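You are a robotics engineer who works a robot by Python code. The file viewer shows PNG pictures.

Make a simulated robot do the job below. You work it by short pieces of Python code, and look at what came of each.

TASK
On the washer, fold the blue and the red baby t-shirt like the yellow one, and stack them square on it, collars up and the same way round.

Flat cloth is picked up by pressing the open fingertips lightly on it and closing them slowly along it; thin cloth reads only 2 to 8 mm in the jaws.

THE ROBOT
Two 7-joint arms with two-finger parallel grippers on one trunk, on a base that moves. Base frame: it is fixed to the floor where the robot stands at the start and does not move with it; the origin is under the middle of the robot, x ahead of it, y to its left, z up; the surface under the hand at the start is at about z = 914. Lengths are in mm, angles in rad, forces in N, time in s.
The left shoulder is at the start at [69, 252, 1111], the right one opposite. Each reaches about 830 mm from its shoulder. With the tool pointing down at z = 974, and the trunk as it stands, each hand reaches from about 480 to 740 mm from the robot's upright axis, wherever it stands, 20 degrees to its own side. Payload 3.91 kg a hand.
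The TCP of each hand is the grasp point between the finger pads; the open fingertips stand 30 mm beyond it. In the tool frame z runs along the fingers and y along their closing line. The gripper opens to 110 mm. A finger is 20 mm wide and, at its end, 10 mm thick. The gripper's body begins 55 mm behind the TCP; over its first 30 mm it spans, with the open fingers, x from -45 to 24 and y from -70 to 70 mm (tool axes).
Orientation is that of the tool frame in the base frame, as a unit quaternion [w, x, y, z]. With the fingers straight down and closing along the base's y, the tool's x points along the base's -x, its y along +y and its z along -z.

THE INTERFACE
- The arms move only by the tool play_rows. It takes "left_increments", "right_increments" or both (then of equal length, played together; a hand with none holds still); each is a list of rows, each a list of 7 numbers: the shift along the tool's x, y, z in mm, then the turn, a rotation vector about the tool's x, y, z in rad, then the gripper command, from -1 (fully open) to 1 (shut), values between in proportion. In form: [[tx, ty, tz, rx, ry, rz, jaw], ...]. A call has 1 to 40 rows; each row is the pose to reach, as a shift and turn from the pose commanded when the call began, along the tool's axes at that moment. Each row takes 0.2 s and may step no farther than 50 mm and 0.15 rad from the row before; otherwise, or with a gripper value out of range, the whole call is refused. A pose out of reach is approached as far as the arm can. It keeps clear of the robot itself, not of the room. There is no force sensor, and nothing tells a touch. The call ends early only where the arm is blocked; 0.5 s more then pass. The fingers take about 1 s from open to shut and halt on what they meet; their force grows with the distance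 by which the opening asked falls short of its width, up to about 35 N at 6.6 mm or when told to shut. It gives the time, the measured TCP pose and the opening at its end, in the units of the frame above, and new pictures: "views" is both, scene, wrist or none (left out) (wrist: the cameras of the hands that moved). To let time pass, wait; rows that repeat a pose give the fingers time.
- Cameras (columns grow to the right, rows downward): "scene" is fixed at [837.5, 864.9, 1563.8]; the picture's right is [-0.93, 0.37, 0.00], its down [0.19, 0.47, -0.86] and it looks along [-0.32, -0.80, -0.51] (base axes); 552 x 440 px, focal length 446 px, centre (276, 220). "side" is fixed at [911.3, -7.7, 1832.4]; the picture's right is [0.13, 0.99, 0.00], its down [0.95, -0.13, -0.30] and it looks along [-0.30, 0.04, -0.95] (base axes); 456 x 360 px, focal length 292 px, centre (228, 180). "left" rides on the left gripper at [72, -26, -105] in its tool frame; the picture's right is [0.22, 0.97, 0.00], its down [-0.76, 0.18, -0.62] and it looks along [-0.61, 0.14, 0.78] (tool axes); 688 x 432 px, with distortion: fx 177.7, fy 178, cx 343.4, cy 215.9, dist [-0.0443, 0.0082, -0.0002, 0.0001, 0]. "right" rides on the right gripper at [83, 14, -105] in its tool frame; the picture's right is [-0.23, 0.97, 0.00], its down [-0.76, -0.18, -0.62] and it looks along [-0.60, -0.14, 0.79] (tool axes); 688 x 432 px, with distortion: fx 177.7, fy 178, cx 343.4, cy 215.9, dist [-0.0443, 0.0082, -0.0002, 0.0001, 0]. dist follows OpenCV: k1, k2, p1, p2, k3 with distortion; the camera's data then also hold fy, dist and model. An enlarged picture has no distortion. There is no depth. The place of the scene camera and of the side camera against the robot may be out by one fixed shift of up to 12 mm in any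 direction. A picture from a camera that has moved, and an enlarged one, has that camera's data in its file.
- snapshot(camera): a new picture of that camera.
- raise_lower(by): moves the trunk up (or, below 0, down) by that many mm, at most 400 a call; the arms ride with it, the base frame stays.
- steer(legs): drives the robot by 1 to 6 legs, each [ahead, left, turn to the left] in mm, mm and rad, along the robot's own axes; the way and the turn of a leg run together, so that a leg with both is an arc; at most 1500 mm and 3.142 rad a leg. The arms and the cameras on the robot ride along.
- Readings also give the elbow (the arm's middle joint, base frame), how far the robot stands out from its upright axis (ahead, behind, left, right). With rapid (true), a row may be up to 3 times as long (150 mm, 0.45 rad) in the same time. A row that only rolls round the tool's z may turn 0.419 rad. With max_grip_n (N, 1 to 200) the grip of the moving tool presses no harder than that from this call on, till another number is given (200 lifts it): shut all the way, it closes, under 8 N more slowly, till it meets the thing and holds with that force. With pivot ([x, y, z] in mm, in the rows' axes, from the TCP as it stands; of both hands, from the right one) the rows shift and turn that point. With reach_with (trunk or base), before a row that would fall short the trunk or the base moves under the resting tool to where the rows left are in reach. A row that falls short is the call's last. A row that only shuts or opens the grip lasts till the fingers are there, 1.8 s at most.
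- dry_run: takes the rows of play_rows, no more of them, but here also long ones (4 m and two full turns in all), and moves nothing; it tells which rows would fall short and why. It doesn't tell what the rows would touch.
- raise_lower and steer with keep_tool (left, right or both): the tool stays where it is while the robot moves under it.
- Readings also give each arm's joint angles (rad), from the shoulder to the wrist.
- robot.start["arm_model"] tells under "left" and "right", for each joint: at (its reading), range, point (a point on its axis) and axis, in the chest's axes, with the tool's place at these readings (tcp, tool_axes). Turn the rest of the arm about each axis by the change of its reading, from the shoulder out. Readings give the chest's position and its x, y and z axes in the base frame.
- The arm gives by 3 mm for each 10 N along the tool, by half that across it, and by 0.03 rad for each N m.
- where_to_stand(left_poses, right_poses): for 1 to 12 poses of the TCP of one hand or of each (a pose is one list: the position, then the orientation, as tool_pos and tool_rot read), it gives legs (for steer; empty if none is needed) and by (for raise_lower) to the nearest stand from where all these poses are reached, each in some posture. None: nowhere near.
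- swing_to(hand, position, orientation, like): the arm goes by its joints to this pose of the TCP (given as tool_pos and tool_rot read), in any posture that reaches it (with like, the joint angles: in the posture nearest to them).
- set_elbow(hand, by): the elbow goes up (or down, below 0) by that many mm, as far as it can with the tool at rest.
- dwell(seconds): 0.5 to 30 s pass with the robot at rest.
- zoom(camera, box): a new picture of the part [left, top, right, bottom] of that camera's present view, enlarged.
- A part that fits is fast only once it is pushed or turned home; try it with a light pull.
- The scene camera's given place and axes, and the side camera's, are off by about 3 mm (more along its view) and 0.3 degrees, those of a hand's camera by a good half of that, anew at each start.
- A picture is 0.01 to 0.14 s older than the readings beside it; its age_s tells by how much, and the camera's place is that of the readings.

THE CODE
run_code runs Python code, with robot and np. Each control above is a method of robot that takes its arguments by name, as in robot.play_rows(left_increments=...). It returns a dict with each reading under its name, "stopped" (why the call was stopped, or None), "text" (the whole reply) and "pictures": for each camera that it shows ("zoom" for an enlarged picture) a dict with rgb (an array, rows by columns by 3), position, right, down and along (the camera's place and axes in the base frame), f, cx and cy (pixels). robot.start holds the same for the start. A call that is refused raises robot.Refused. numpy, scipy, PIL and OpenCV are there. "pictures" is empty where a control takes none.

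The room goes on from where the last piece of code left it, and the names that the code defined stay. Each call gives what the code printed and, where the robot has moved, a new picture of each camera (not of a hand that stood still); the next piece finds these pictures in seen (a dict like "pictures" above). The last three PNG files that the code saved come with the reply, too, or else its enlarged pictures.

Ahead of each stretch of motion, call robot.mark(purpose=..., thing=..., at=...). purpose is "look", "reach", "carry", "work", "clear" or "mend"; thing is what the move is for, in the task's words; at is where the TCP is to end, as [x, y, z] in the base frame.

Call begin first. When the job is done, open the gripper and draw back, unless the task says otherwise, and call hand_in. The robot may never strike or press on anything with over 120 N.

Request:
begin()

```text
The code runs in /workdir/runs/start0.
t: 0.0
left_tool_pos: [384.0, 313.1, 1208.5]
left_tool_rot: [0.0, -0.001, 1.0, -0.003]
left_width: 109.9
left_joint angles: [0.29, 2.279, 0.738, 1.859, 2.372, -1.714, 0.7]
left_elbow: [140.1, 491.0, 1333.0]
right_tool_pos: [364.1, -46.9, 1201.6]
right_tool_rot: [-0.003, -0.002, 1.0, -0.002]
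right_width: 109.9
right_joint angles: [2.464, 0.283, -1.119, 1.749, -1.047, 2.016, -1.47]
right_elbow: [367.0, -318.9, 1247.0]
trunk travel left (down, up): [-375.0, 139.0]
robot x, y, heading: [0.7, 2.4, 0.0]
stands out: [440.0, 300.0, 570.0, 380.0]
chest position: [51.5, -0.0, 1120.3]
chest axes: [[0.8749, 0.0, -0.4843], [0.0, 1.0, 0.0], [0.4843, 0.0, 0.8749]]
at 0 s; pictures: scene, right, left, side
```

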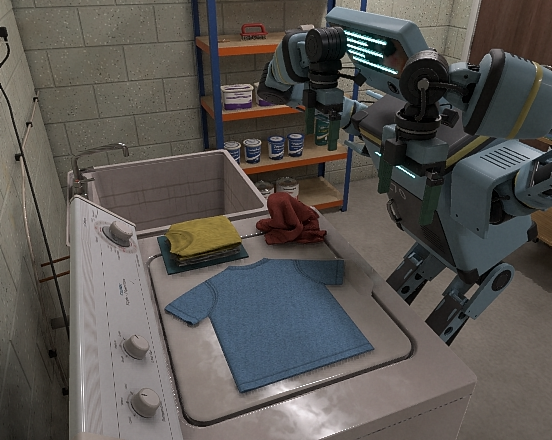

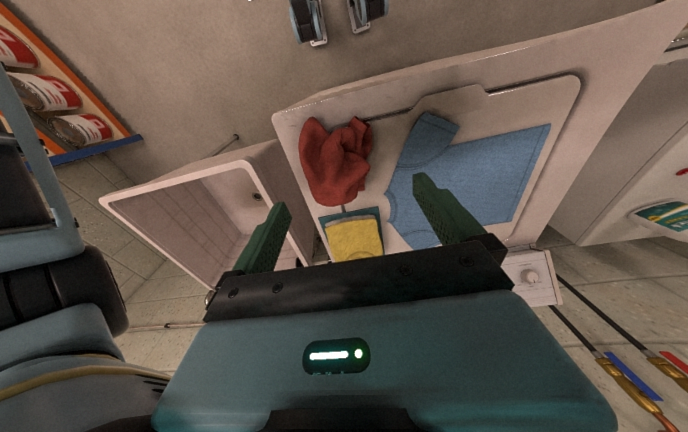

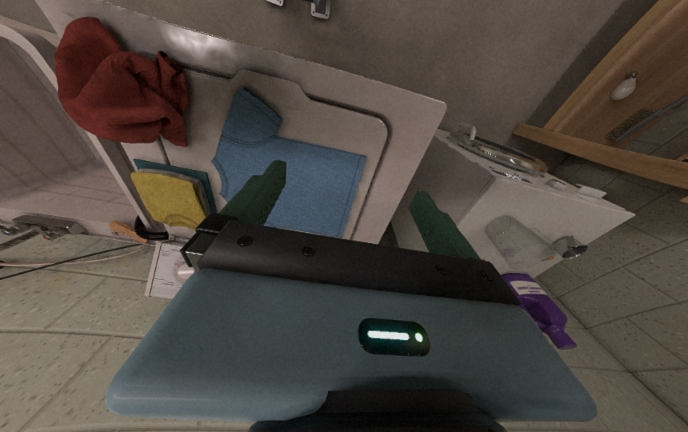

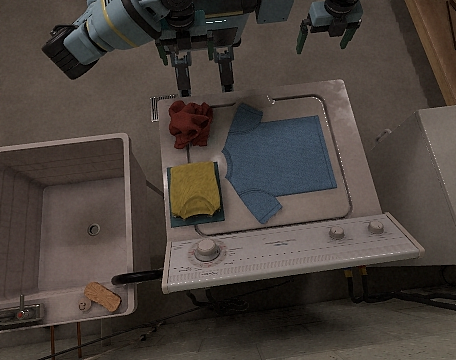

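```python
import numpy as np, cv2
from PIL import Image
print(robot.start.keys())
for k,p in robot.start['pictures'].items():
    print(k,{a:b for a,b in p.items() if a!='rgb'})
print(robot.start['arm_model'])
z1=robot.zoom(camera='side',box=[150,80,370,250])
z2=robot.zoom(camera='side',box=[155,150,240,235])
z3=robot.zoom(camera='scene',box=[140,180,340,300])
for z in (z1,z2,z3):
    p=z['pictures']['zoom']; print(p['rgb'].shape,{a:b for a,b in p.items() if a!='rgb'})
```

```text
dict_keys(['stopped', 'text', 't', 'left_tool_pos', 'left_tool_rot', 'left_width', 'left_joint angles', 'left_elbow', 'right_tool_pos', 'right_tool_rot', 'right_width', 'right_joint angles', 'right_elbow', 'trunk travel left (down, up)', 'robot x, y, heading', 'stands out', 'chest position', 'chest axes', 'pictures', 'arm_model'])
scene {'position': array([ 837.5,  864.9, 1563.8]), 'right': array([-0.9285,  0.3714,  0.    ]), 'down': array([ 0.1895,  0.4737, -0.8601]), 'along': array([-0.3194, -0.7986, -0.5101]), 'f': 446.0, 'cx': 276.0, 'cy': 220.0, 'age_s': 0.024}
right {'position': array([ 281.7,  -33.7, 1306.3]), 'right': array([ 0.2286,  0.9735, -0.0053]), 'down': array([ 0.7678, -0.177 ,  0.6158]), 'along': array([ 0.5985, -0.1448, -0.788 ]), 'f': 177.7, 'cx': 343.4, 'cy': 215.9, 'fy': 178.0, 'dist': array([-0.0443,  0.0082, -0.0002,  0.0001,  0.    ]), 'model': 'radial', 'age_s': 0.023}
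left {'position': array([ 312.2,  288.6, 1313.4]), 'right': array([-0.2257,  0.9741, -0.0116]), 'down': array([0.7611, 0.1838, 0.6221]), 'along': array([ 0.6081,  0.1316, -0.7828]), 'f': 177.7, 'cx': 343.4, 'cy': 215.9, 'fy': 178.0, 'dist': array([-0.0443,  0.0082, -0.0002,  0.0001,  0.    ]), 'model': 'radial', 'age_s': 0.047}
side {'position': array([ 911.3,   -7.7, 1832.4]), 'right': array([0.1344, 0.9909, 0.    ]), 'down': array([ 0.9457, -0.1283, -0.2987]), 'along': array([-0.296 ,  0.0401, -0.9543]), 'f': 292.2, 'cx': 228.0, 'cy': 180.0, 'age_s': 0.024}
{'left': {'at': [0.28938, 2.27975, 0.73862, 1.8586, 2.3712, -1.71322, 0.69988], 'range': [[-1.15192, 2.96706], [-0.40143, 2.56563], [-2.56563, 2.56563], [0.03491, 2.51327], [-2.86234, 2.86234], [-2.00713, 2.00713], [-3.00197, 3.00197]], 'point': [[20.0, 182.0, 0.0], [20.0, 252.0, 0.0], [1.5, 327.8, 62.3], [-24.9, 491.4, 228.7], [32.8, 447.0, 301.3], [156.5, 314.2, 404.6], [183.1, 313.9, 356.5]], 'axis': [[0.0, -1.0, 0.0], [0.9584, 0.0, 0.2853], [0.1858, -0.759, -0.624], [0.8054, 0.4814, -0.3458], [-0.5924, 0.6358, -0.4948], [-0.5652, -0.7657, -0.3071], [-0.4841, 0.0065, 0.875]], 'slides': [False, False, False, False, False, False, False], 'tcp': [248.5, 313.0, 238.4], 'tool_axes': [[-0.875, -0.0011, -0.4841], [0.0021, 1.0, -0.0062], [0.4841, -0.0065, -0.875]]}, 'right': {'at': [2.4651, 0.28292, -1.11788, 1.74899, -1.0472, 2.01533, -1.46904], 'range': [[-1.15192, 2.96706], [-0.40143, 2.56563], [-2.56563, 2.56563], [0.03491, 2.51327], [-2.86234, 2.86234], [-2.00713, 2.00713], [-3.00197, 3.00197]], 'point': [[20.0, -182.0, 0.0], [20.0, -252.0, 0.0], [80.0, -279.9, 74.8], [214.5, -319.0, 263.3], [203.0, -234.3, 320.3], [142.9, -46.4, 389.1], [169.3, -46.6, 340.9]], 'axis': [[0.0, -1.0, 0.0], [0.7798, 0.0, -0.626], [0.6011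, -0.2792, 0.7488], [-0.7777, -0.4201, 0.4677], [-0.2876, 0.8993, 0.3295], [-0.873, -0.1046, -0.4764], [0.4794, -0.0033, -0.8776]], 'slides': [False, False, False, False, False, False, False], 'tcp': [234.0, -47.0, 222.4], 'tool_axes': [[-0.8776, -0.0031, -0.4794], [-0.0011, 1.0, -0.0044], [0.4794, -0.0033, -0.8776]]}}
(360, 456, 3) {'position': array([ 911.3,   -7.7, 1832.4]), 'right': array([0.1344, 0.9909, 0.    ]), 'down': array([ 0.9457, -0.1283, -0.2987]), 'along': array([-0.296 ,  0.0401, -0.9543]), 'f': 605.7, 'cx': 161.7, 'cy': 211.1, 'age_s': 0.024}
(360, 456, 3) {'position': array([ 911.3,   -7.7, 1832.4]), 'right': array([0.1344, 0.9909, 0.    ]), 'down': array([ 0.9457, -0.1283, -0.2987]), 'along': array([-0.296 ,  0.0401, -0.9543]), 'f': 1237.6, 'cx': 357.2, 'cy': 127.1, 'age_s': 0.024}
(440, 552, 3) {'position': array([ 837.5,  864.9, 1563.8]), 'right': array([-0.9285,  0.3714,  0.    ]), 'down': array([ 0.1895,  0.4737, -0.8601]), 'along': array([-0.3194, -0.7986, -0.5101]), 'f': 1230.9, 'cx': 375.4, 'cy': 164.8, 'age_s': 0.024}
at 0 s; pictures: 002_zoom.png, 003_zoom.png, 004_zoom.png
```

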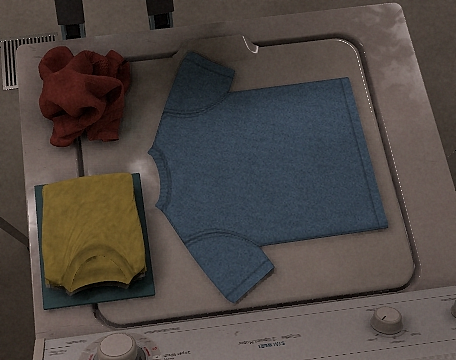

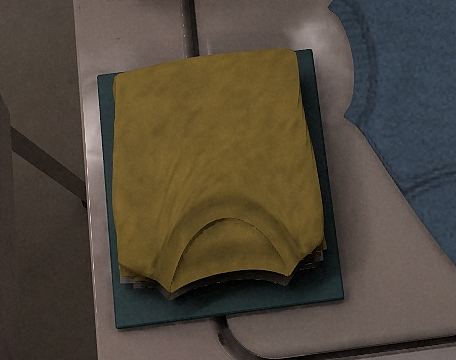

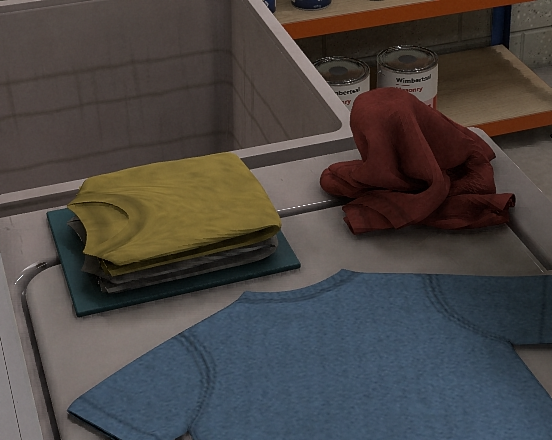

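```python
def zsave(cam,box,name,scale=2,gain=1.6):
    z=robot.zoom(camera=cam,box=box); p=z['pictures']['zoom']
    im=np.clip((p['rgb']/255.)**(1/gain)*255,0,255).astype(np.uint8)
    im=cv2.resize(im,None,fx=scale,fy=scale,interpolation=cv2.INTER_CUBIC)
    Image.fromarray(im).save(name); return p
pa=zsave('scene',[155,205,255,285],'a.png')
pb=zsave('side',[212,130,288,190],'b.png')
pc=zsave('scene',[200,235,300,300],'c.png')
```

```text
at 0 s; pictures: a.png, b.png, c.png
```

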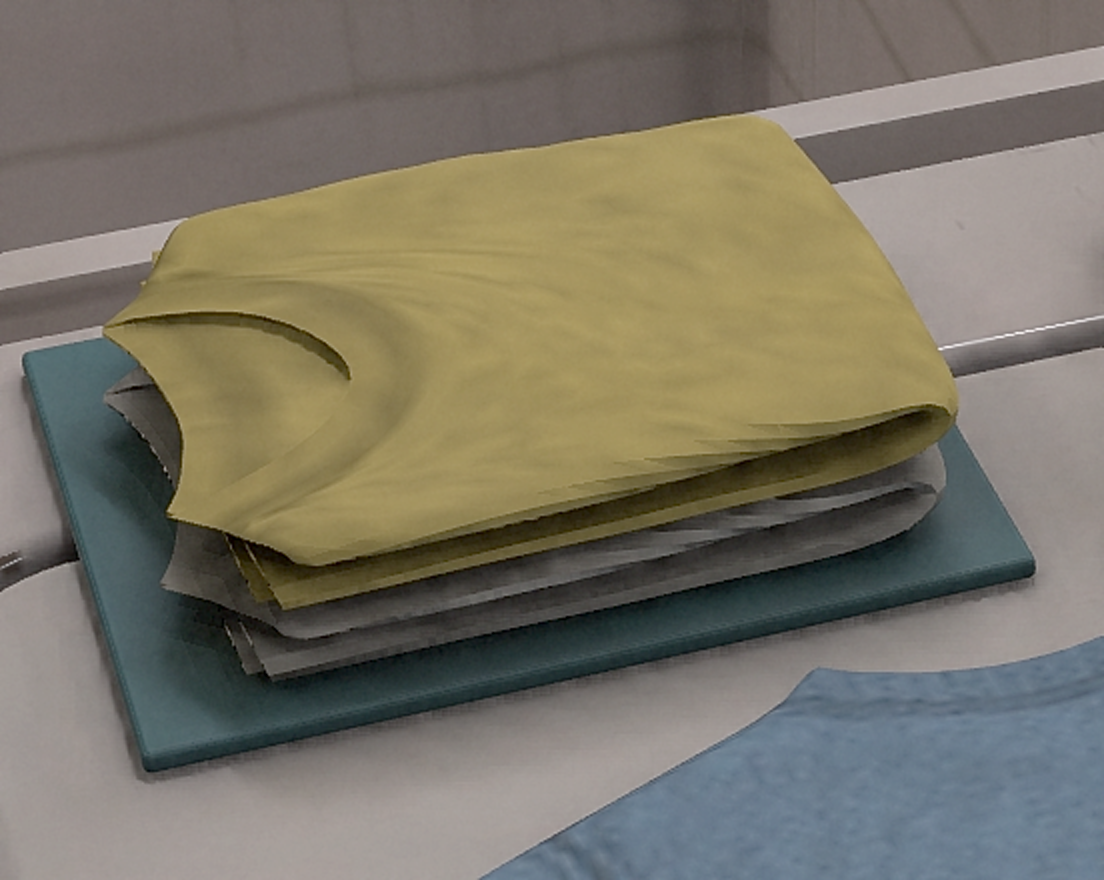

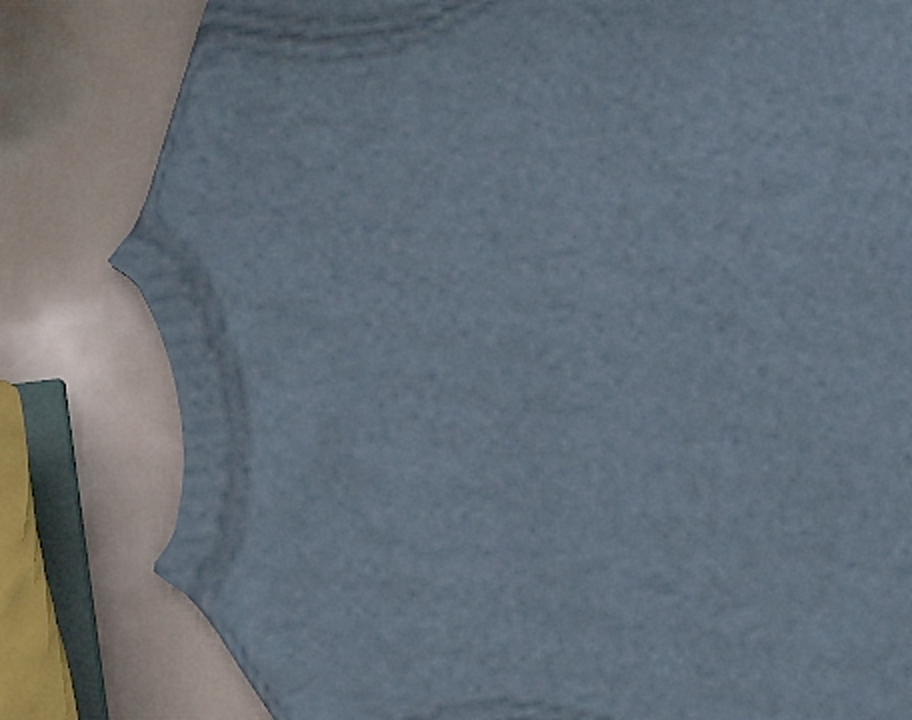

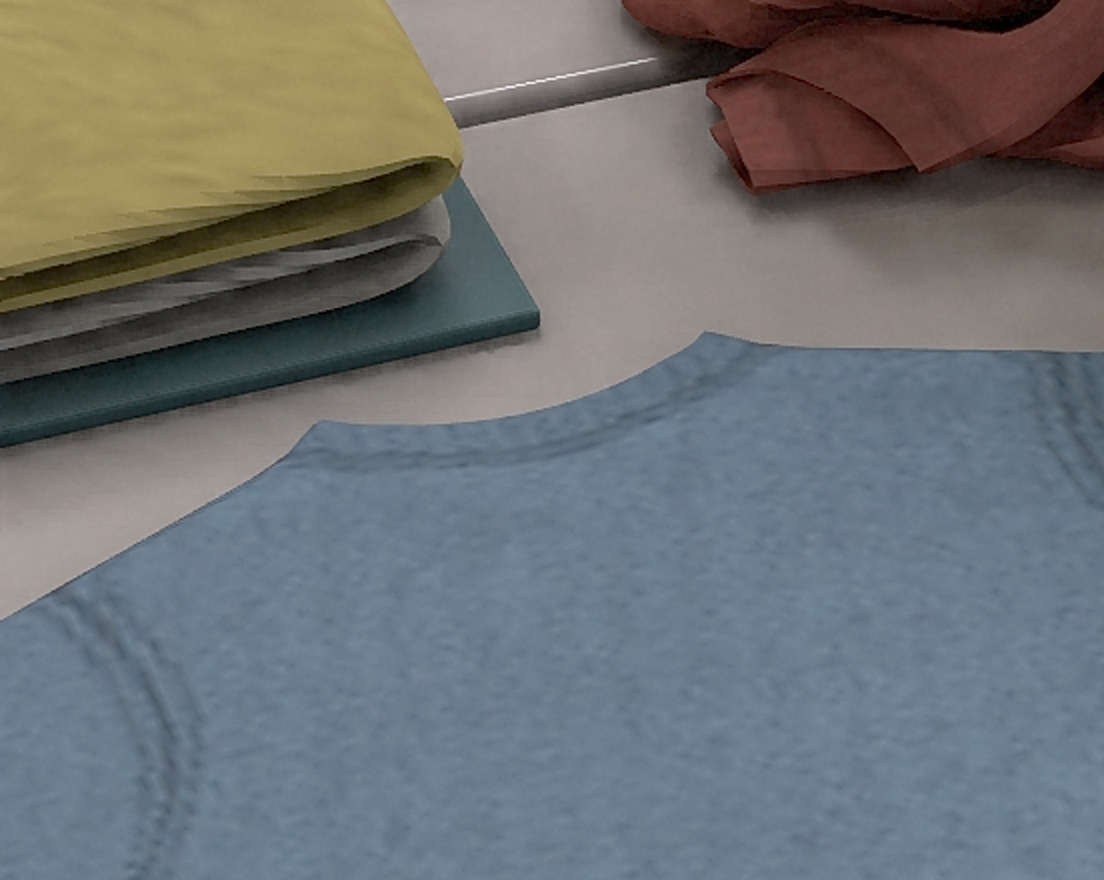

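```python
def proj(p,P):
    P=np.asarray(P,float); d=P-p['position']
    x=d@p['right']; y=d@p['down']; z=d@p['along']
    x=x/z; y=y/z
    if p.get('dist') is not None:
        k1,k2,p1,p2,k3=p['dist']; r2=x*x+y*y; c=1+k1*r2+k2*r2*r2+k3*r2**3
        x,y=x*c+2*p1*x*y+p2*(r2+2*x*x), y*c+p1*(r2+2*y*y)+2*p2*x*y
    u=p['cx']+p['f']*x; v=p['cy']+p.get('fy',p['f'])*y
    u=np.where(z>1,u,-1e4)
    return np.stack([u,v],-1)
def ray(p,u,v):
    x=(u-p['cx'])/p['f']; y=(v-p['cy'])/p.get('fy',p['f'])
    if p.get('dist') is not None:
        q=cv2.undistortPoints(np.array([[[x,y]]],float),np.eye(3),np.array(p['dist']))[0,0]; x,y=q
    d=x*p['right']+y*p['down']+p['along']; return d/np.linalg.norm(d)
def onz(p,u,v,z=914):
    d=ray(p,u,v); return p['position']+d*(z-p['position'][2])/d[2]
def tri(*obs):
    A=np.zeros((3,3)); b=np.zeros(3); L=[]
    for p,u,v in obs:
        d=ray(p,u,v); M=np.eye(3)-np.outer(d,d); A+=M; b+=M@p['position']; L.append((M,p['position']))
    X=np.linalg.solve(A,b); return X.round(1),[round(float(np.linalg.norm(M@(X-o))),1) for M,o in L]
def ortho(ps,z=914,xr=(330,830),yr=(-270,400),s=1.6,gain=1.6,grid=True,pts=None):
    # picture: right = +y, down = +x (like the side camera)
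    if isinstance(ps,dict): ps=[ps]
    W=int((yr[1]-yr[0])*s); H=int((xr[1]-xr[0])*s)
    Y,X=np.meshgrid(yr[0]+np.arange(W)/s,xr[0]+np.arange(H)/s)
    P=np.stack([X,Y,np.full_like(X,z)],-1)
    out=np.zeros((H,W,3),np.uint8)
    for p in ps:
        uv=proj(p,P).astype(np.float32)
        im=cv2.remap(p['rgb'],uv[...,0]-0.5,uv[...,1]-0.5,cv2.INTER_CUBIC)
        h,w=p['rgb'].shape[:2]
        m=(uv[...,0]>2)&(uv[...,0]<w-2)&(uv[...,1]>2)&(uv[...,1]<h-2)
        out[m]=im[m]
    out=np.clip((out/255.)**(1/gain)*255,0,255).astype(np.uint8)
    if grid:
        ov=out.copy()
        for x in range(int(np.ceil(xr[0]/50)*50),int(xr[1]),50):
            r=int(round((x-xr[0])*s)); cv2.line(ov,(0,r),(W,r),(255,255,255),1); cv2.putText(out,str(x),(2,r-2),0,0.45,(255,255,0),1);cv2.putText(ov,str(x),(2,r-2),0,0.45,(255,255,0),1)
        for y in range(int(np.ceil(yr[0]/50)*50),int(yr[1]),50):
            c=int(round((y-yr[0])*s)); cv2.line(ov,(c,0),(c,H),(255,255,255),1); cv2.putText(out,str(y),(c+2,12),0,0.45,(255,255,0),1);cv2.putText(ov,str(y),(c+2,12),0,0.45,(255,255,0),1)
        out=cv2.addWeighted(out,0.75,ov,0.25,0)
    if pts is not None:
        for q in pts: cv2.circle(out,(int(round((q[1]-yr[0])*s)),int(round((q[0]-xr[0])*s))),4,(0,255,0),1)
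    return out
def tiles(cam,xr,yr,z=914,nx=2,ny=2):
    base=robot.start['pictures'][cam]; ps=[]
    h,w=base['rgb'].shape[:2]
    xs=np.linspace(*xr,nx+1); ys=np.linspace(*yr,ny+1)
    for i in range(nx):
        for j in range(ny):
            C=np.array([[x,y,z] for x in xs[i:i+2] for y in ys[j:j+2]])
            uv=proj(base,C); lo=uv.min(0)-3; hi=uv.max(0)+3
            box=[int(max(0,lo[0])),int(max(0,lo[1])),int(min(w,hi[0])),int(min(h,hi[1]))]
            ps.append(robot.zoom(camera=cam,box=box)['pictures']['zoom'])
    return ps
def save(im,name): Image.fromarray(im).save(name)
T1=tiles('side',(330,830),(-270,400)); save(ortho(T1),'o_side.png')
T2=tiles('scene',(330,830),(-270,400)); save(ortho(T2),'o_scene.png')
save(ortho(robot.start['pictures']['right']),'o_right.png')
```

```text
at 0 s; pictures: o_side.png, o_scene.png, o_right.png
```

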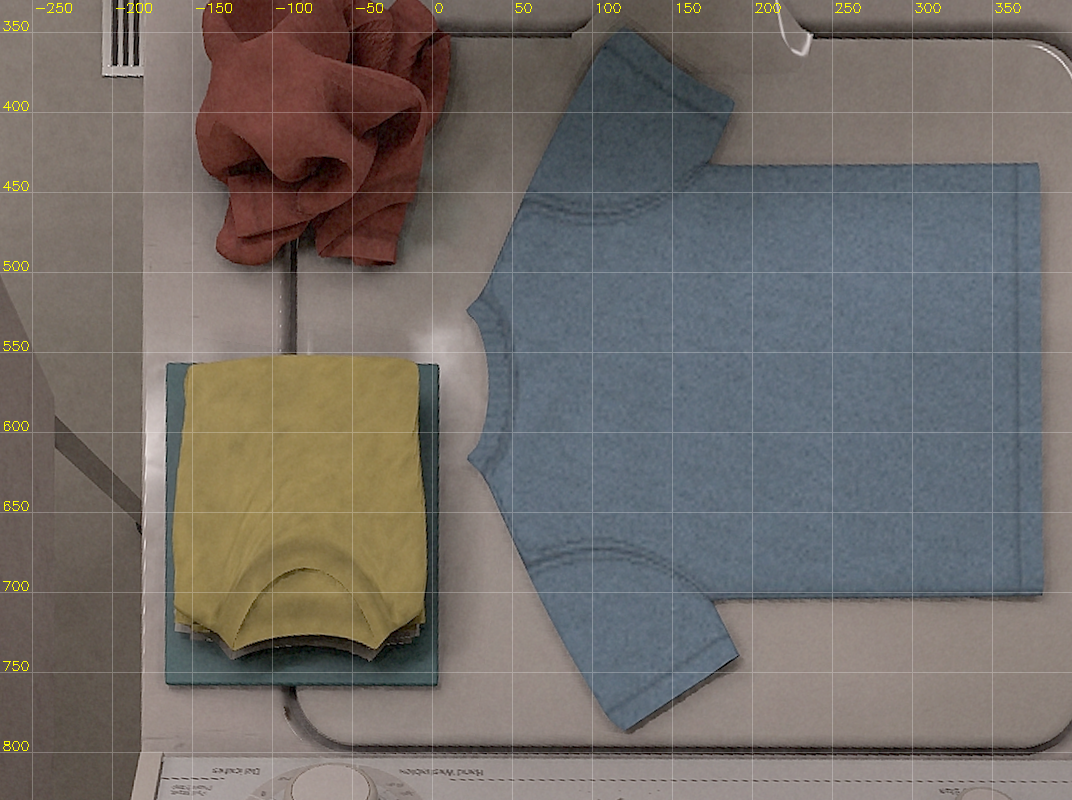

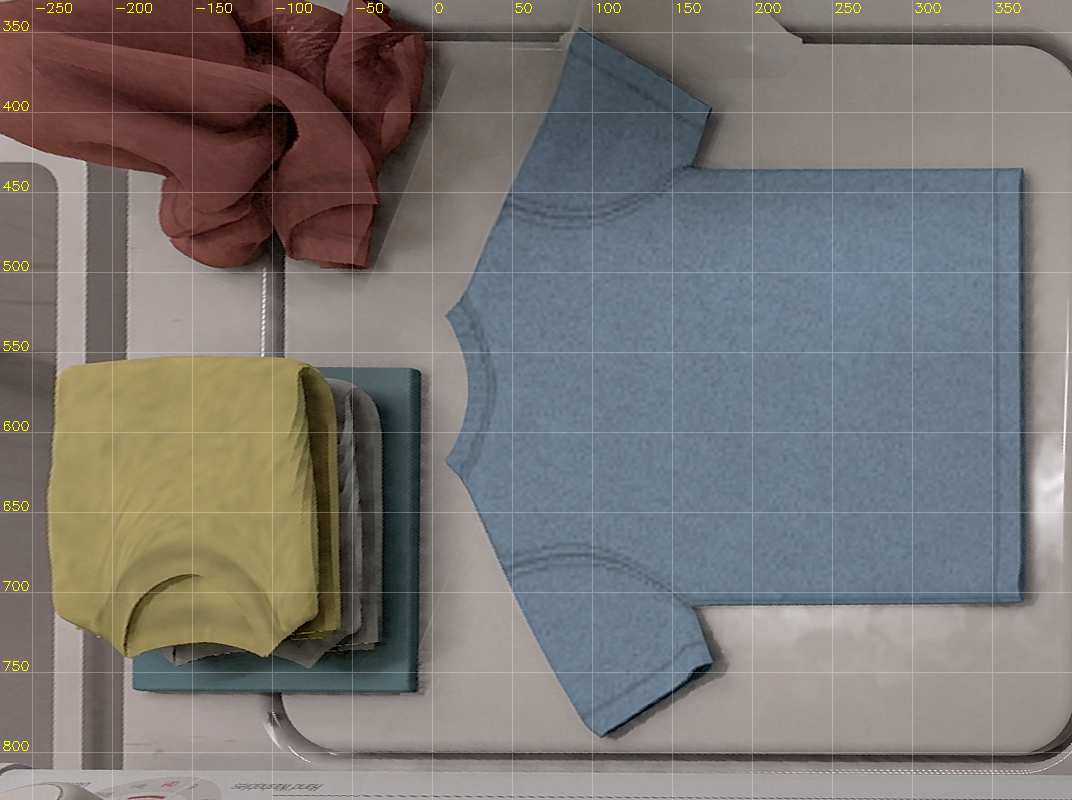

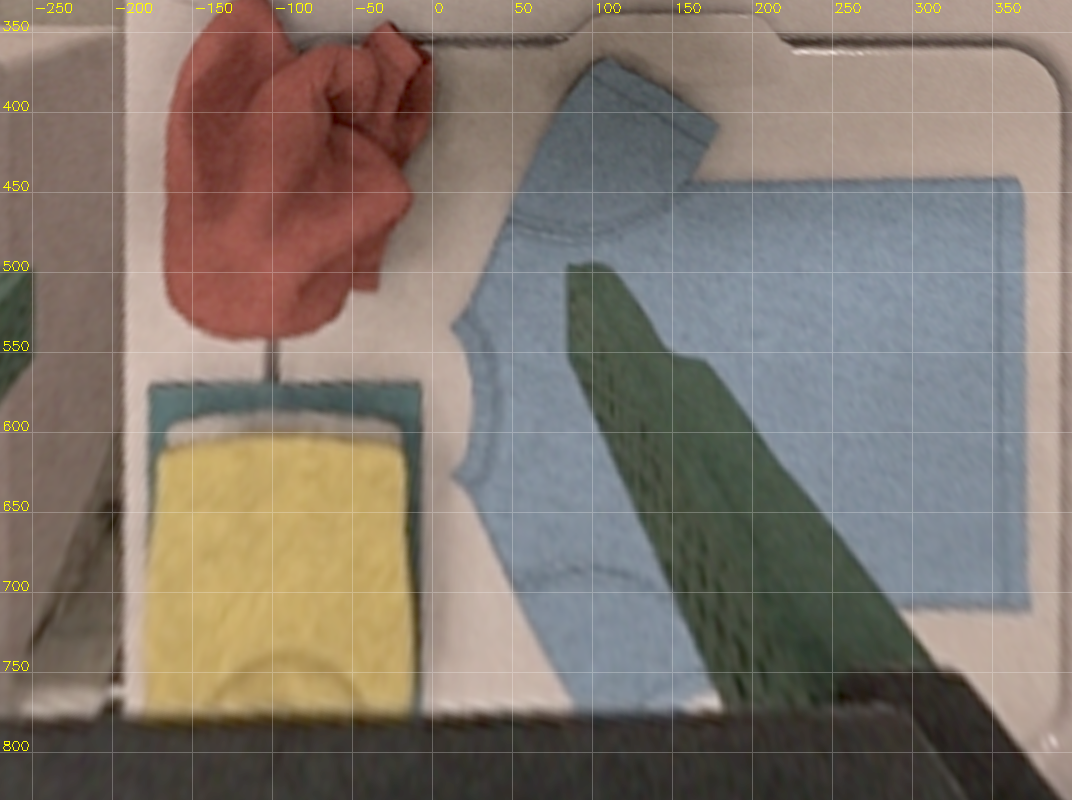

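```python
def tiles2(cam,base,xr,yr,z=914,nx=2,ny=2):
    ps=[]
    h,w=base['rgb'].shape[:2]
    xs=np.linspace(*xr,nx+1); ys=np.linspace(*yr,ny+1)
    for i in range(nx):
        for j in range(ny):
            C=np.array([[x,y,z] for x in xs[i:i+2] for y in ys[j:j+2]])
            uv=proj(base,C); lo=uv.min(0)-6; hi=uv.max(0)+6
            box=[int(max(0,lo[0])),int(max(0,lo[1])),int(min(w,hi[0])),int(min(h,hi[1]))]
            ps.append(robot.zoom(camera=cam,box=box)['pictures']['zoom'])
    return ps
XR=(270,830); YR=(-220,480)
TR=tiles2('right',robot.start['pictures']['right'],XR,YR); TL=tiles2('left',robot.start['pictures']['left'],XR,YR)
T1=tiles('side',XR,YR); T2=tiles('scene',XR,YR)
save(ortho(TR,xr=XR,yr=YR),'o_right.png'); save(ortho(TL,xr=XR,yr=YR),'o_left.png'); save(ortho(T1,xr=XR,yr=YR),'o_side.png')
```

```text
at 0 s; pictures: o_right.png, o_left.png, o_side.png
```

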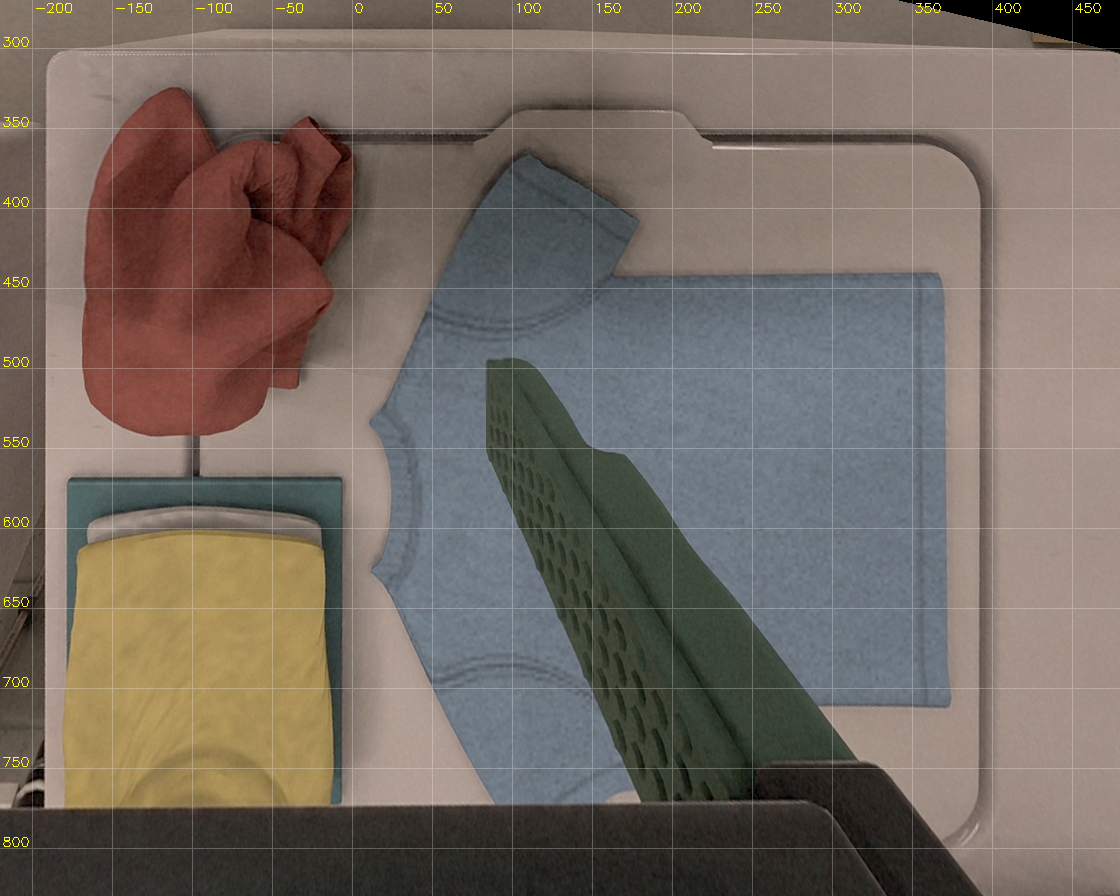

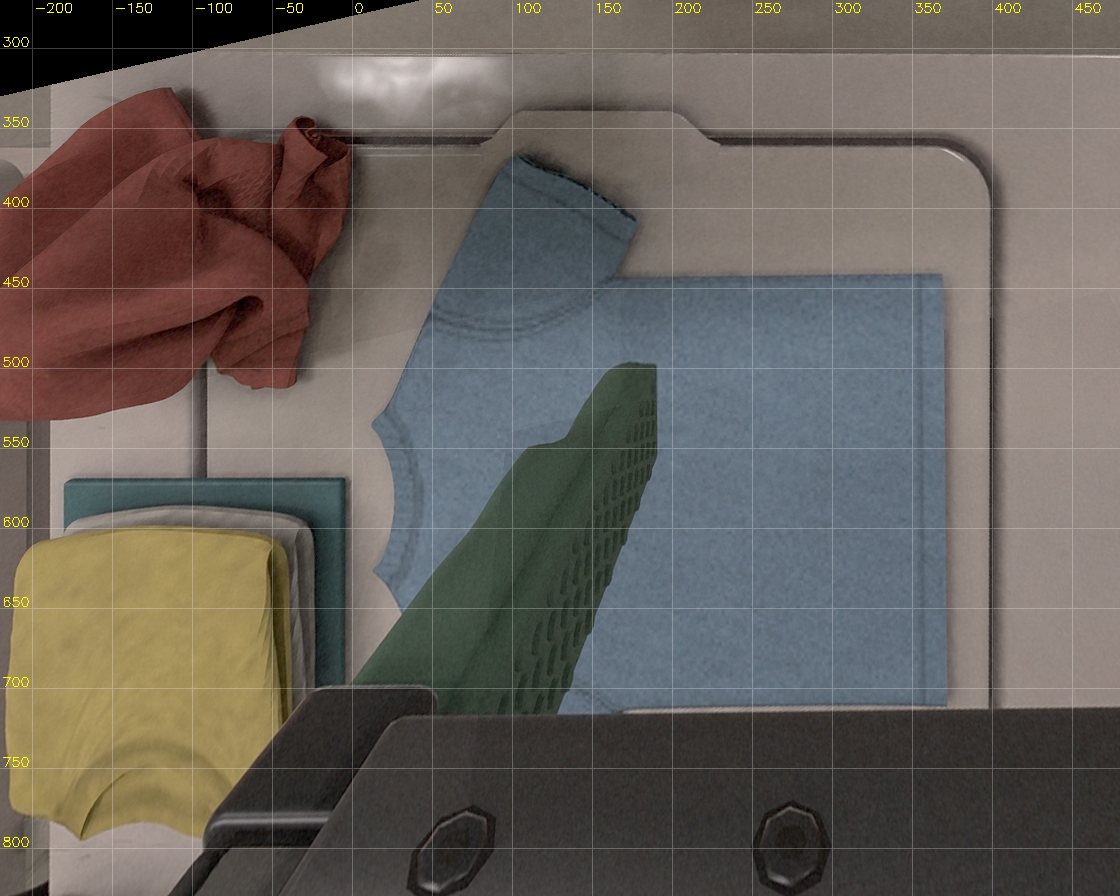

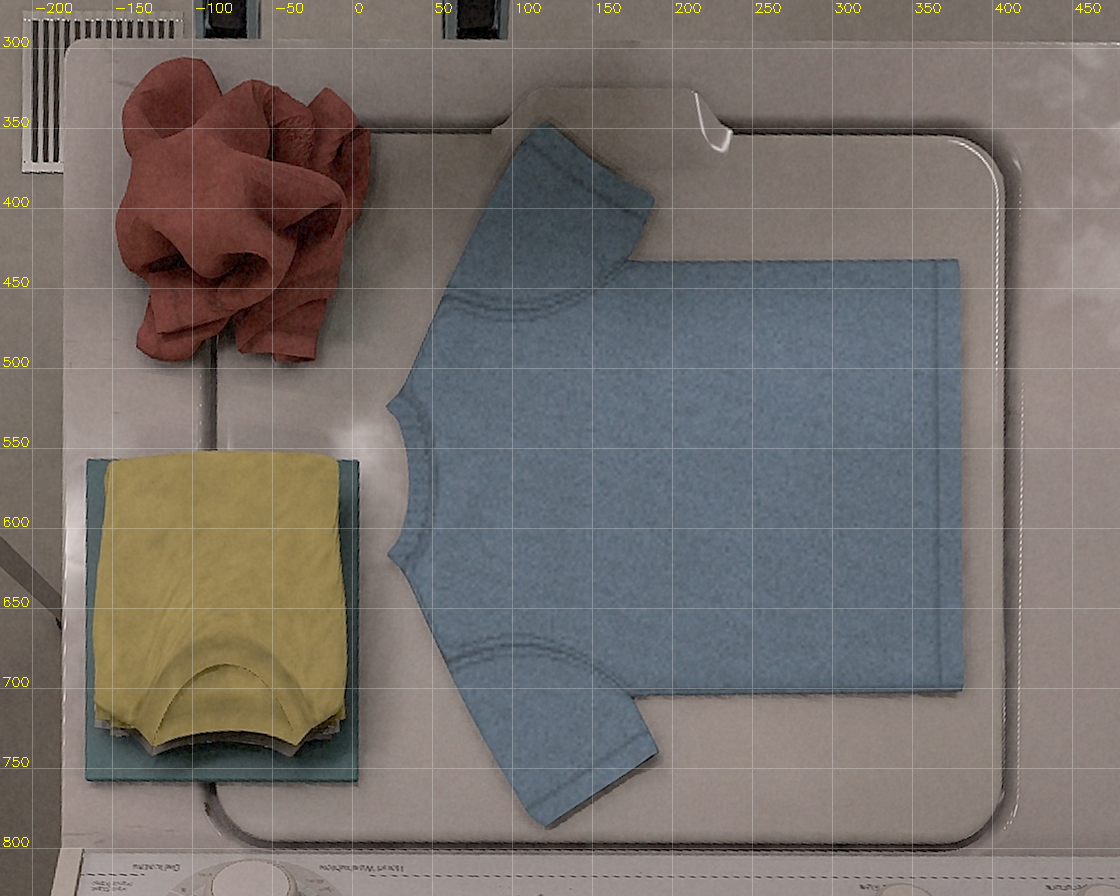

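```python
from scipy.optimize import least_squares
from scipy.spatial.transform import Rotation as Rot
S0=robot.start['pictures']
def o2w(u,v,xr=XR,yr=YR,s=1.6,z=914): return np.array([xr[0]+v/s,yr[0]+u/s,z])
A=dict(xr=(330,830),yr=(-270,400))
obs={ 'c1':{'right':o2w(370,423),'left':o2w(372,425),'side':o2w(387,407),'scene':o2w(446,316,**A)},
 'c2':{'right':o2w(371,570),'left':o2w(373,571),'side':o2w(387,554),'scene':o2w(446,462,**A)},
 'h1':{'right':o2w(939,273),'left':o2w(942,274),'side':o2w(959,260),'scene':o2w(1022,169,**A)},
 'h2':{'right':o2w(951,706),'left':o2w(948,704),'side':o2w(963,691),'scene':o2w(1021,600,**A)},
 'a1':{'right':o2w(613,275),'left':o2w(614,277),'side':o2w(629,261),'scene':o2w(692,166,**A)},
 's1':{'right':o2w(639,222),'left':o2w(637,220),'side':o2w(654,200),'scene':o2w(711,109,**A)},
 's1b':{'right':o2w(529,154),'left':o2w(518,154),'side':o2w(547,123),'scene':o2w(580,29,**A)},
 's2':{'side':o2w(658,751),'scene':o2w(711,663,**A)},
 's2b':{'side':o2w(546,827),'scene':o2w(602,737,**A)},
 'a2':{'side':o2w(634,696),'scene':o2w(694,605,**A)},
 'b1':{'right':o2w(341,479),'left':o2w(340,480),'side':o2w(358,461),'scene':o2w(413,369,**A)},
 'b2':{'right':o2w(68,479),'left':o2w(65,481),'side':o2w(87,460)},
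 'b3':{'side':o2w(357,779),'scene':o2w(410,690,**A)},
 'b4':{'side':o2w(86,779),'scene':o2w(133,689,**A)},
 'yc1':{'side':o2w(151,744),'scene':o2w(128,657,**A),'left':o2w(80,840)},
 'yc2':{'side':o2w(297,743),'scene':o2w(270,657,**A)},
}
names=list(obs); cams=['side','scene','left','right']
def adj(p,dp,dr):
    q=dict(p); R=Rot.from_rotvec(dr).as_matrix(); q['position']=p['position']+dp
    for k in('right','down','along'): q[k]=R@p[k]
    return q
def res(x):
    sh=x[:3]; r=list(sh/8); C={}
    for i,c in enumerate(cams):
        dp=x[3+6*i:6+6*i]; dr=x[6+6*i:9+6*i]
        C[c]=adj(S0[c],dp+(sh if i<2 else 0),dr); r+=list(dp/(2.5))+list(dr/(0.004 if i<2 else 0.004))
    for j,n in enumerate(names):
        X=x[27+3*j:30+3*j]
        for c,w in obs[n].items():
            d=w-S0[c]['position']; d0=np.array([d@S0[c][k] for k in('right','down','along')])
            e=X-C[c]['position']; e0=np.array([e@C[c][k] for k in('right','down','along')])
            r+=list((d0[:2]/d0[2]-e0[:2]/e0[2])*d0[2]/0.8)
    return np.array(r)
x0=np.concatenate([np.zeros(27)]+[obs[n]['side'] for n in names])
sol=least_squares(res,x0,loss='soft_l1'); x=sol.x
print(x[:3].round(1)); 
CAL={}
for i,c in enumerate(cams):
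    CAL[c]=(x[3+6*i:6+6*i]+(x[:3] if i<2 else 0),x[6+6*i:9+6*i]); print(c,CAL[c][0].round(1),CAL[c][1].round(4))
for j,n in enumerate(names): print(n,x[27+3*j:30+3*j].round(1))
print(np.abs(sol.fun).max())
```

```text
[ 2.4 -4.8 -3.1]
side [ 3.5 -5.3 -2. ] [-0.0024 -0.003   0.0021]
scene [ 1.5 -4.7 -4.6] [0.0007 0.0006 0.0013]
left [-0.4 -2.   0.5] [ 0.0048 -0.0003 -0.0021]
right [ 0.2  3.2 -0.2] [ 0.0001  0.0011 -0.0033]
c1 [533.   13.6 915.9]
c2 [623.8  13.9 916. ]
h1 [441.  368.4 915.1]
h2 [708.1 371.2 917.7]
a1 [441.4 164.3 915.9]
s1 [406.2 179.  918.6]
s1b [363.8 109.7 927.3]
s2 [747.4 181.5 919.8]
s2b [793.5 112.6 917.9]
a2 [711.8 167.3 916.2]
b1 [566.5  -4.8 917.4]
b2 [ 565.9 -173.6  917.5]
b3 [764.5  -4.8 918.7]
b4 [ 764.6 -172.6  920.1]
yc1 [ 748.9 -128.5  949.6]
yc2 [748.9 -40.9 952.4]
2.0647252874085913
at 0 s; pictures: none, as the robot has not moved
```

```python
def cal(p,c): return adj(p,*CAL[c]) if c in('side','scene') else p
def Z(cam,box): return cal(robot.zoom(camera=cam,box=[int(b) for b in box])['pictures']['zoom'],cam)
def T(cam,xr,yr,z=914,nx=2,ny=2): return [cal(p,cam) for p in tiles(cam,xr,yr,z,nx,ny)]
xr=(540,800); yr=(-210,40)
a=ortho(T('side',xr,yr,950,1,1),z=950,xr=xr,yr=yr,s=3); b=ortho(T('scene',xr,yr,950,1,1),z=950,xr=xr,yr=yr,s=3)
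save(np.hstack([a,b]),'a.png')
pr1=zsave('scene',[250,185,335,253],'b.png')
pr2=zsave('side',[158,95,226,155],'c.png')
```

```text
at 0 s; pictures: a.png, b.png, c.png
```

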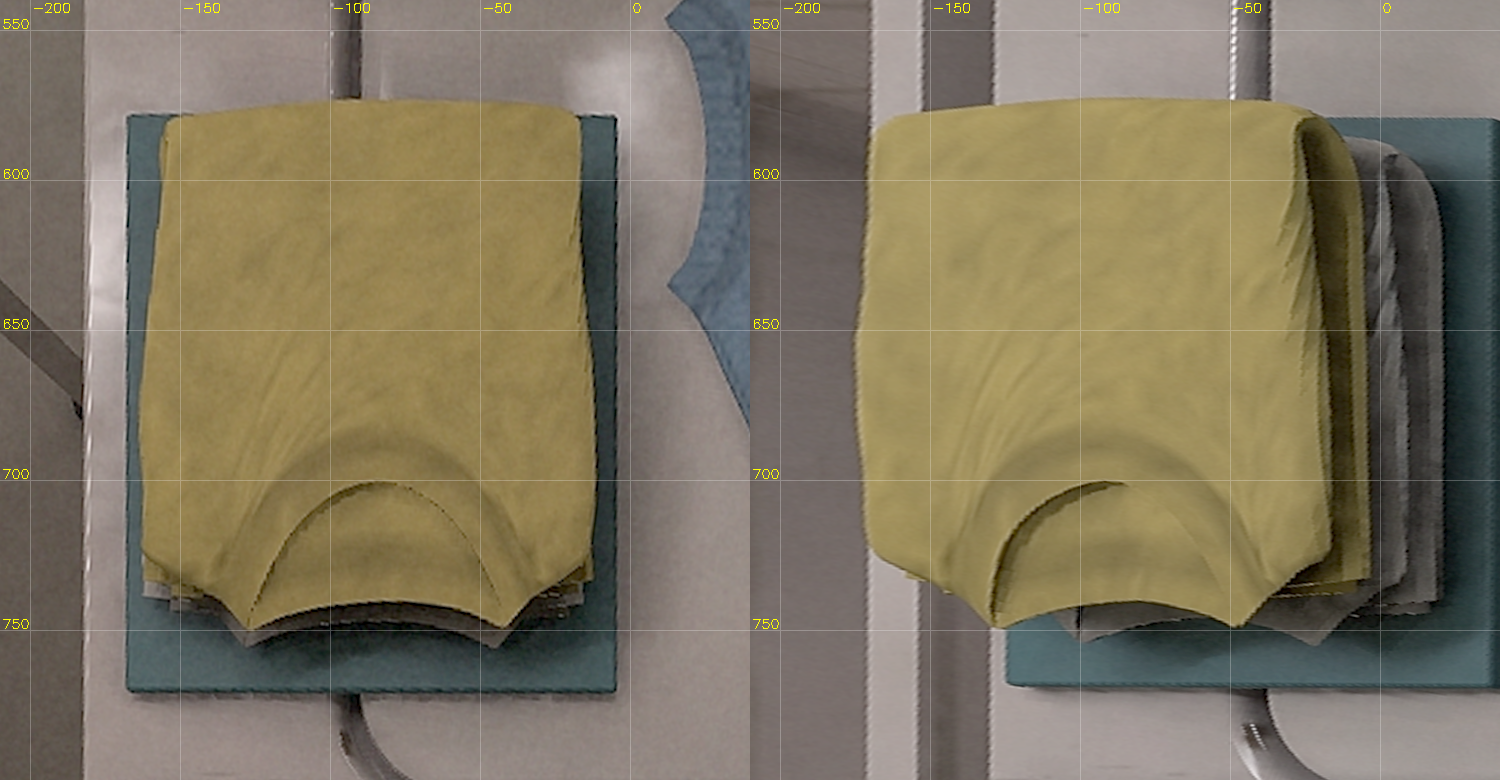

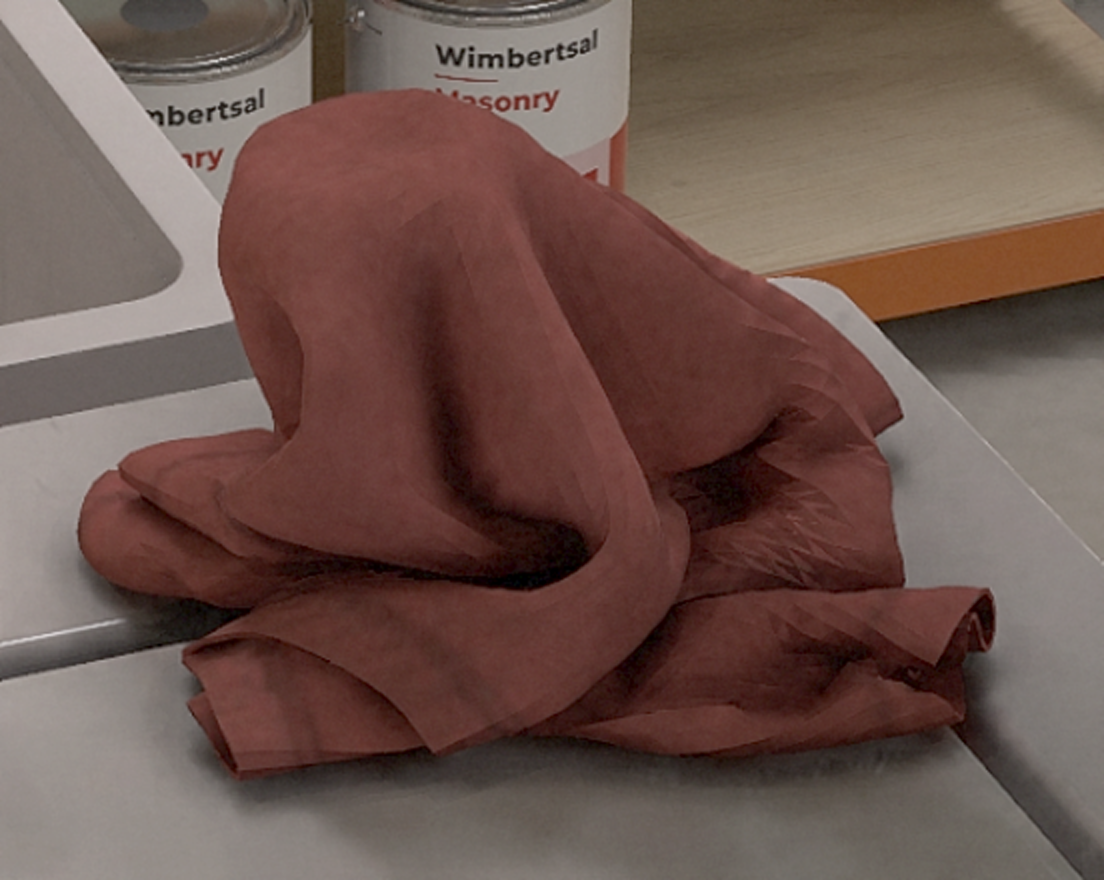

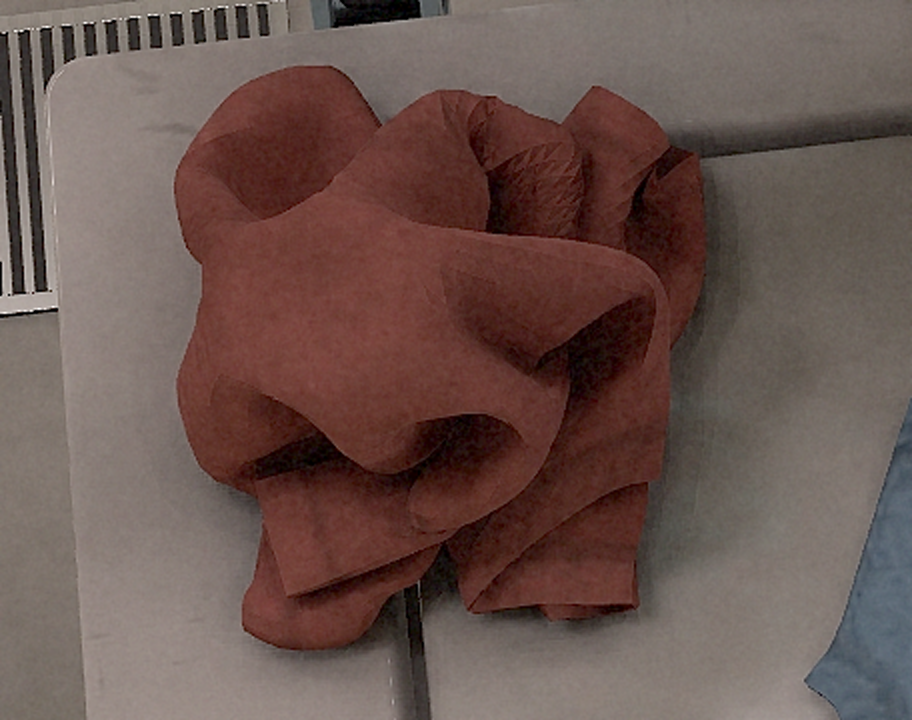

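```python
def Rdown(yaw,tx=0,ty=0):
    # yaw 0: closing along base y, tool x = -base x ; tx,ty tilts about base x,y
    R0=np.array([[-1,0,0],[0,1,0],[0,0,-1.]])
    return Rot.from_rotvec([tx,ty,0]).as_matrix()@Rot.from_rotvec([0,0,yaw]).as_matrix()@R0
def q_of(R): q=Rot.from_matrix(R).as_quat(); return [q[3],q[0],q[1],q[2]]
def R_of(q): return Rot.from_quat([q[1],q[2],q[3],q[0]]).as_matrix()
def pose(p,R): return [float(v) for v in list(p)+q_of(R)]
h=np.pi/2
for nm,Lp,Rp in [('near',[(455,345,944),(560,345,950)],[(392,140,944),(620,140,950)]),('far',[(697,345,944),(590,345,950)],[(760,140,944),(530,140,950)])]:
  for yl,yr_ in [(-h,h),(h,-h),(h,h),(-h,-h)]:
    r=robot.where_to_stand(left_poses=[pose(p,Rdown(yl)) for p in Lp],right_poses=[pose(p,Rdown(yr_)) for p in Rp])
    print(nm,round(yl,1),round(yr_,1),r['text'])
zsave('scene',[60,180,260,440],'a.png')
zsave('scene',[380,110,480,240],'b.png')
zsave('scene',[330,150,552,360],'c.png')
```

```text
near -1.6 1.6 legs: [[0.0, 225.0, 0.0]]
by: 0.0
near 1.6 -1.6 legs: [[0.0, 225.0, 0.0]]
by: 0.0
near 1.6 1.6 legs: [[0.0, 225.0, 0.0]]
by: 0.0
near -1.6 -1.6 legs: [[0.0, 225.0, 0.0]]
by: 0.0
far -1.6 1.6 legs: None
by: None
far 1.6 -1.6 legs: None
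by: None
far 1.6 1.6 legs: None
by: None
far -1.6 -1.6 legs: None
by: None
at 0 s; pictures: scene, side, a.png, b.png, c.png
```

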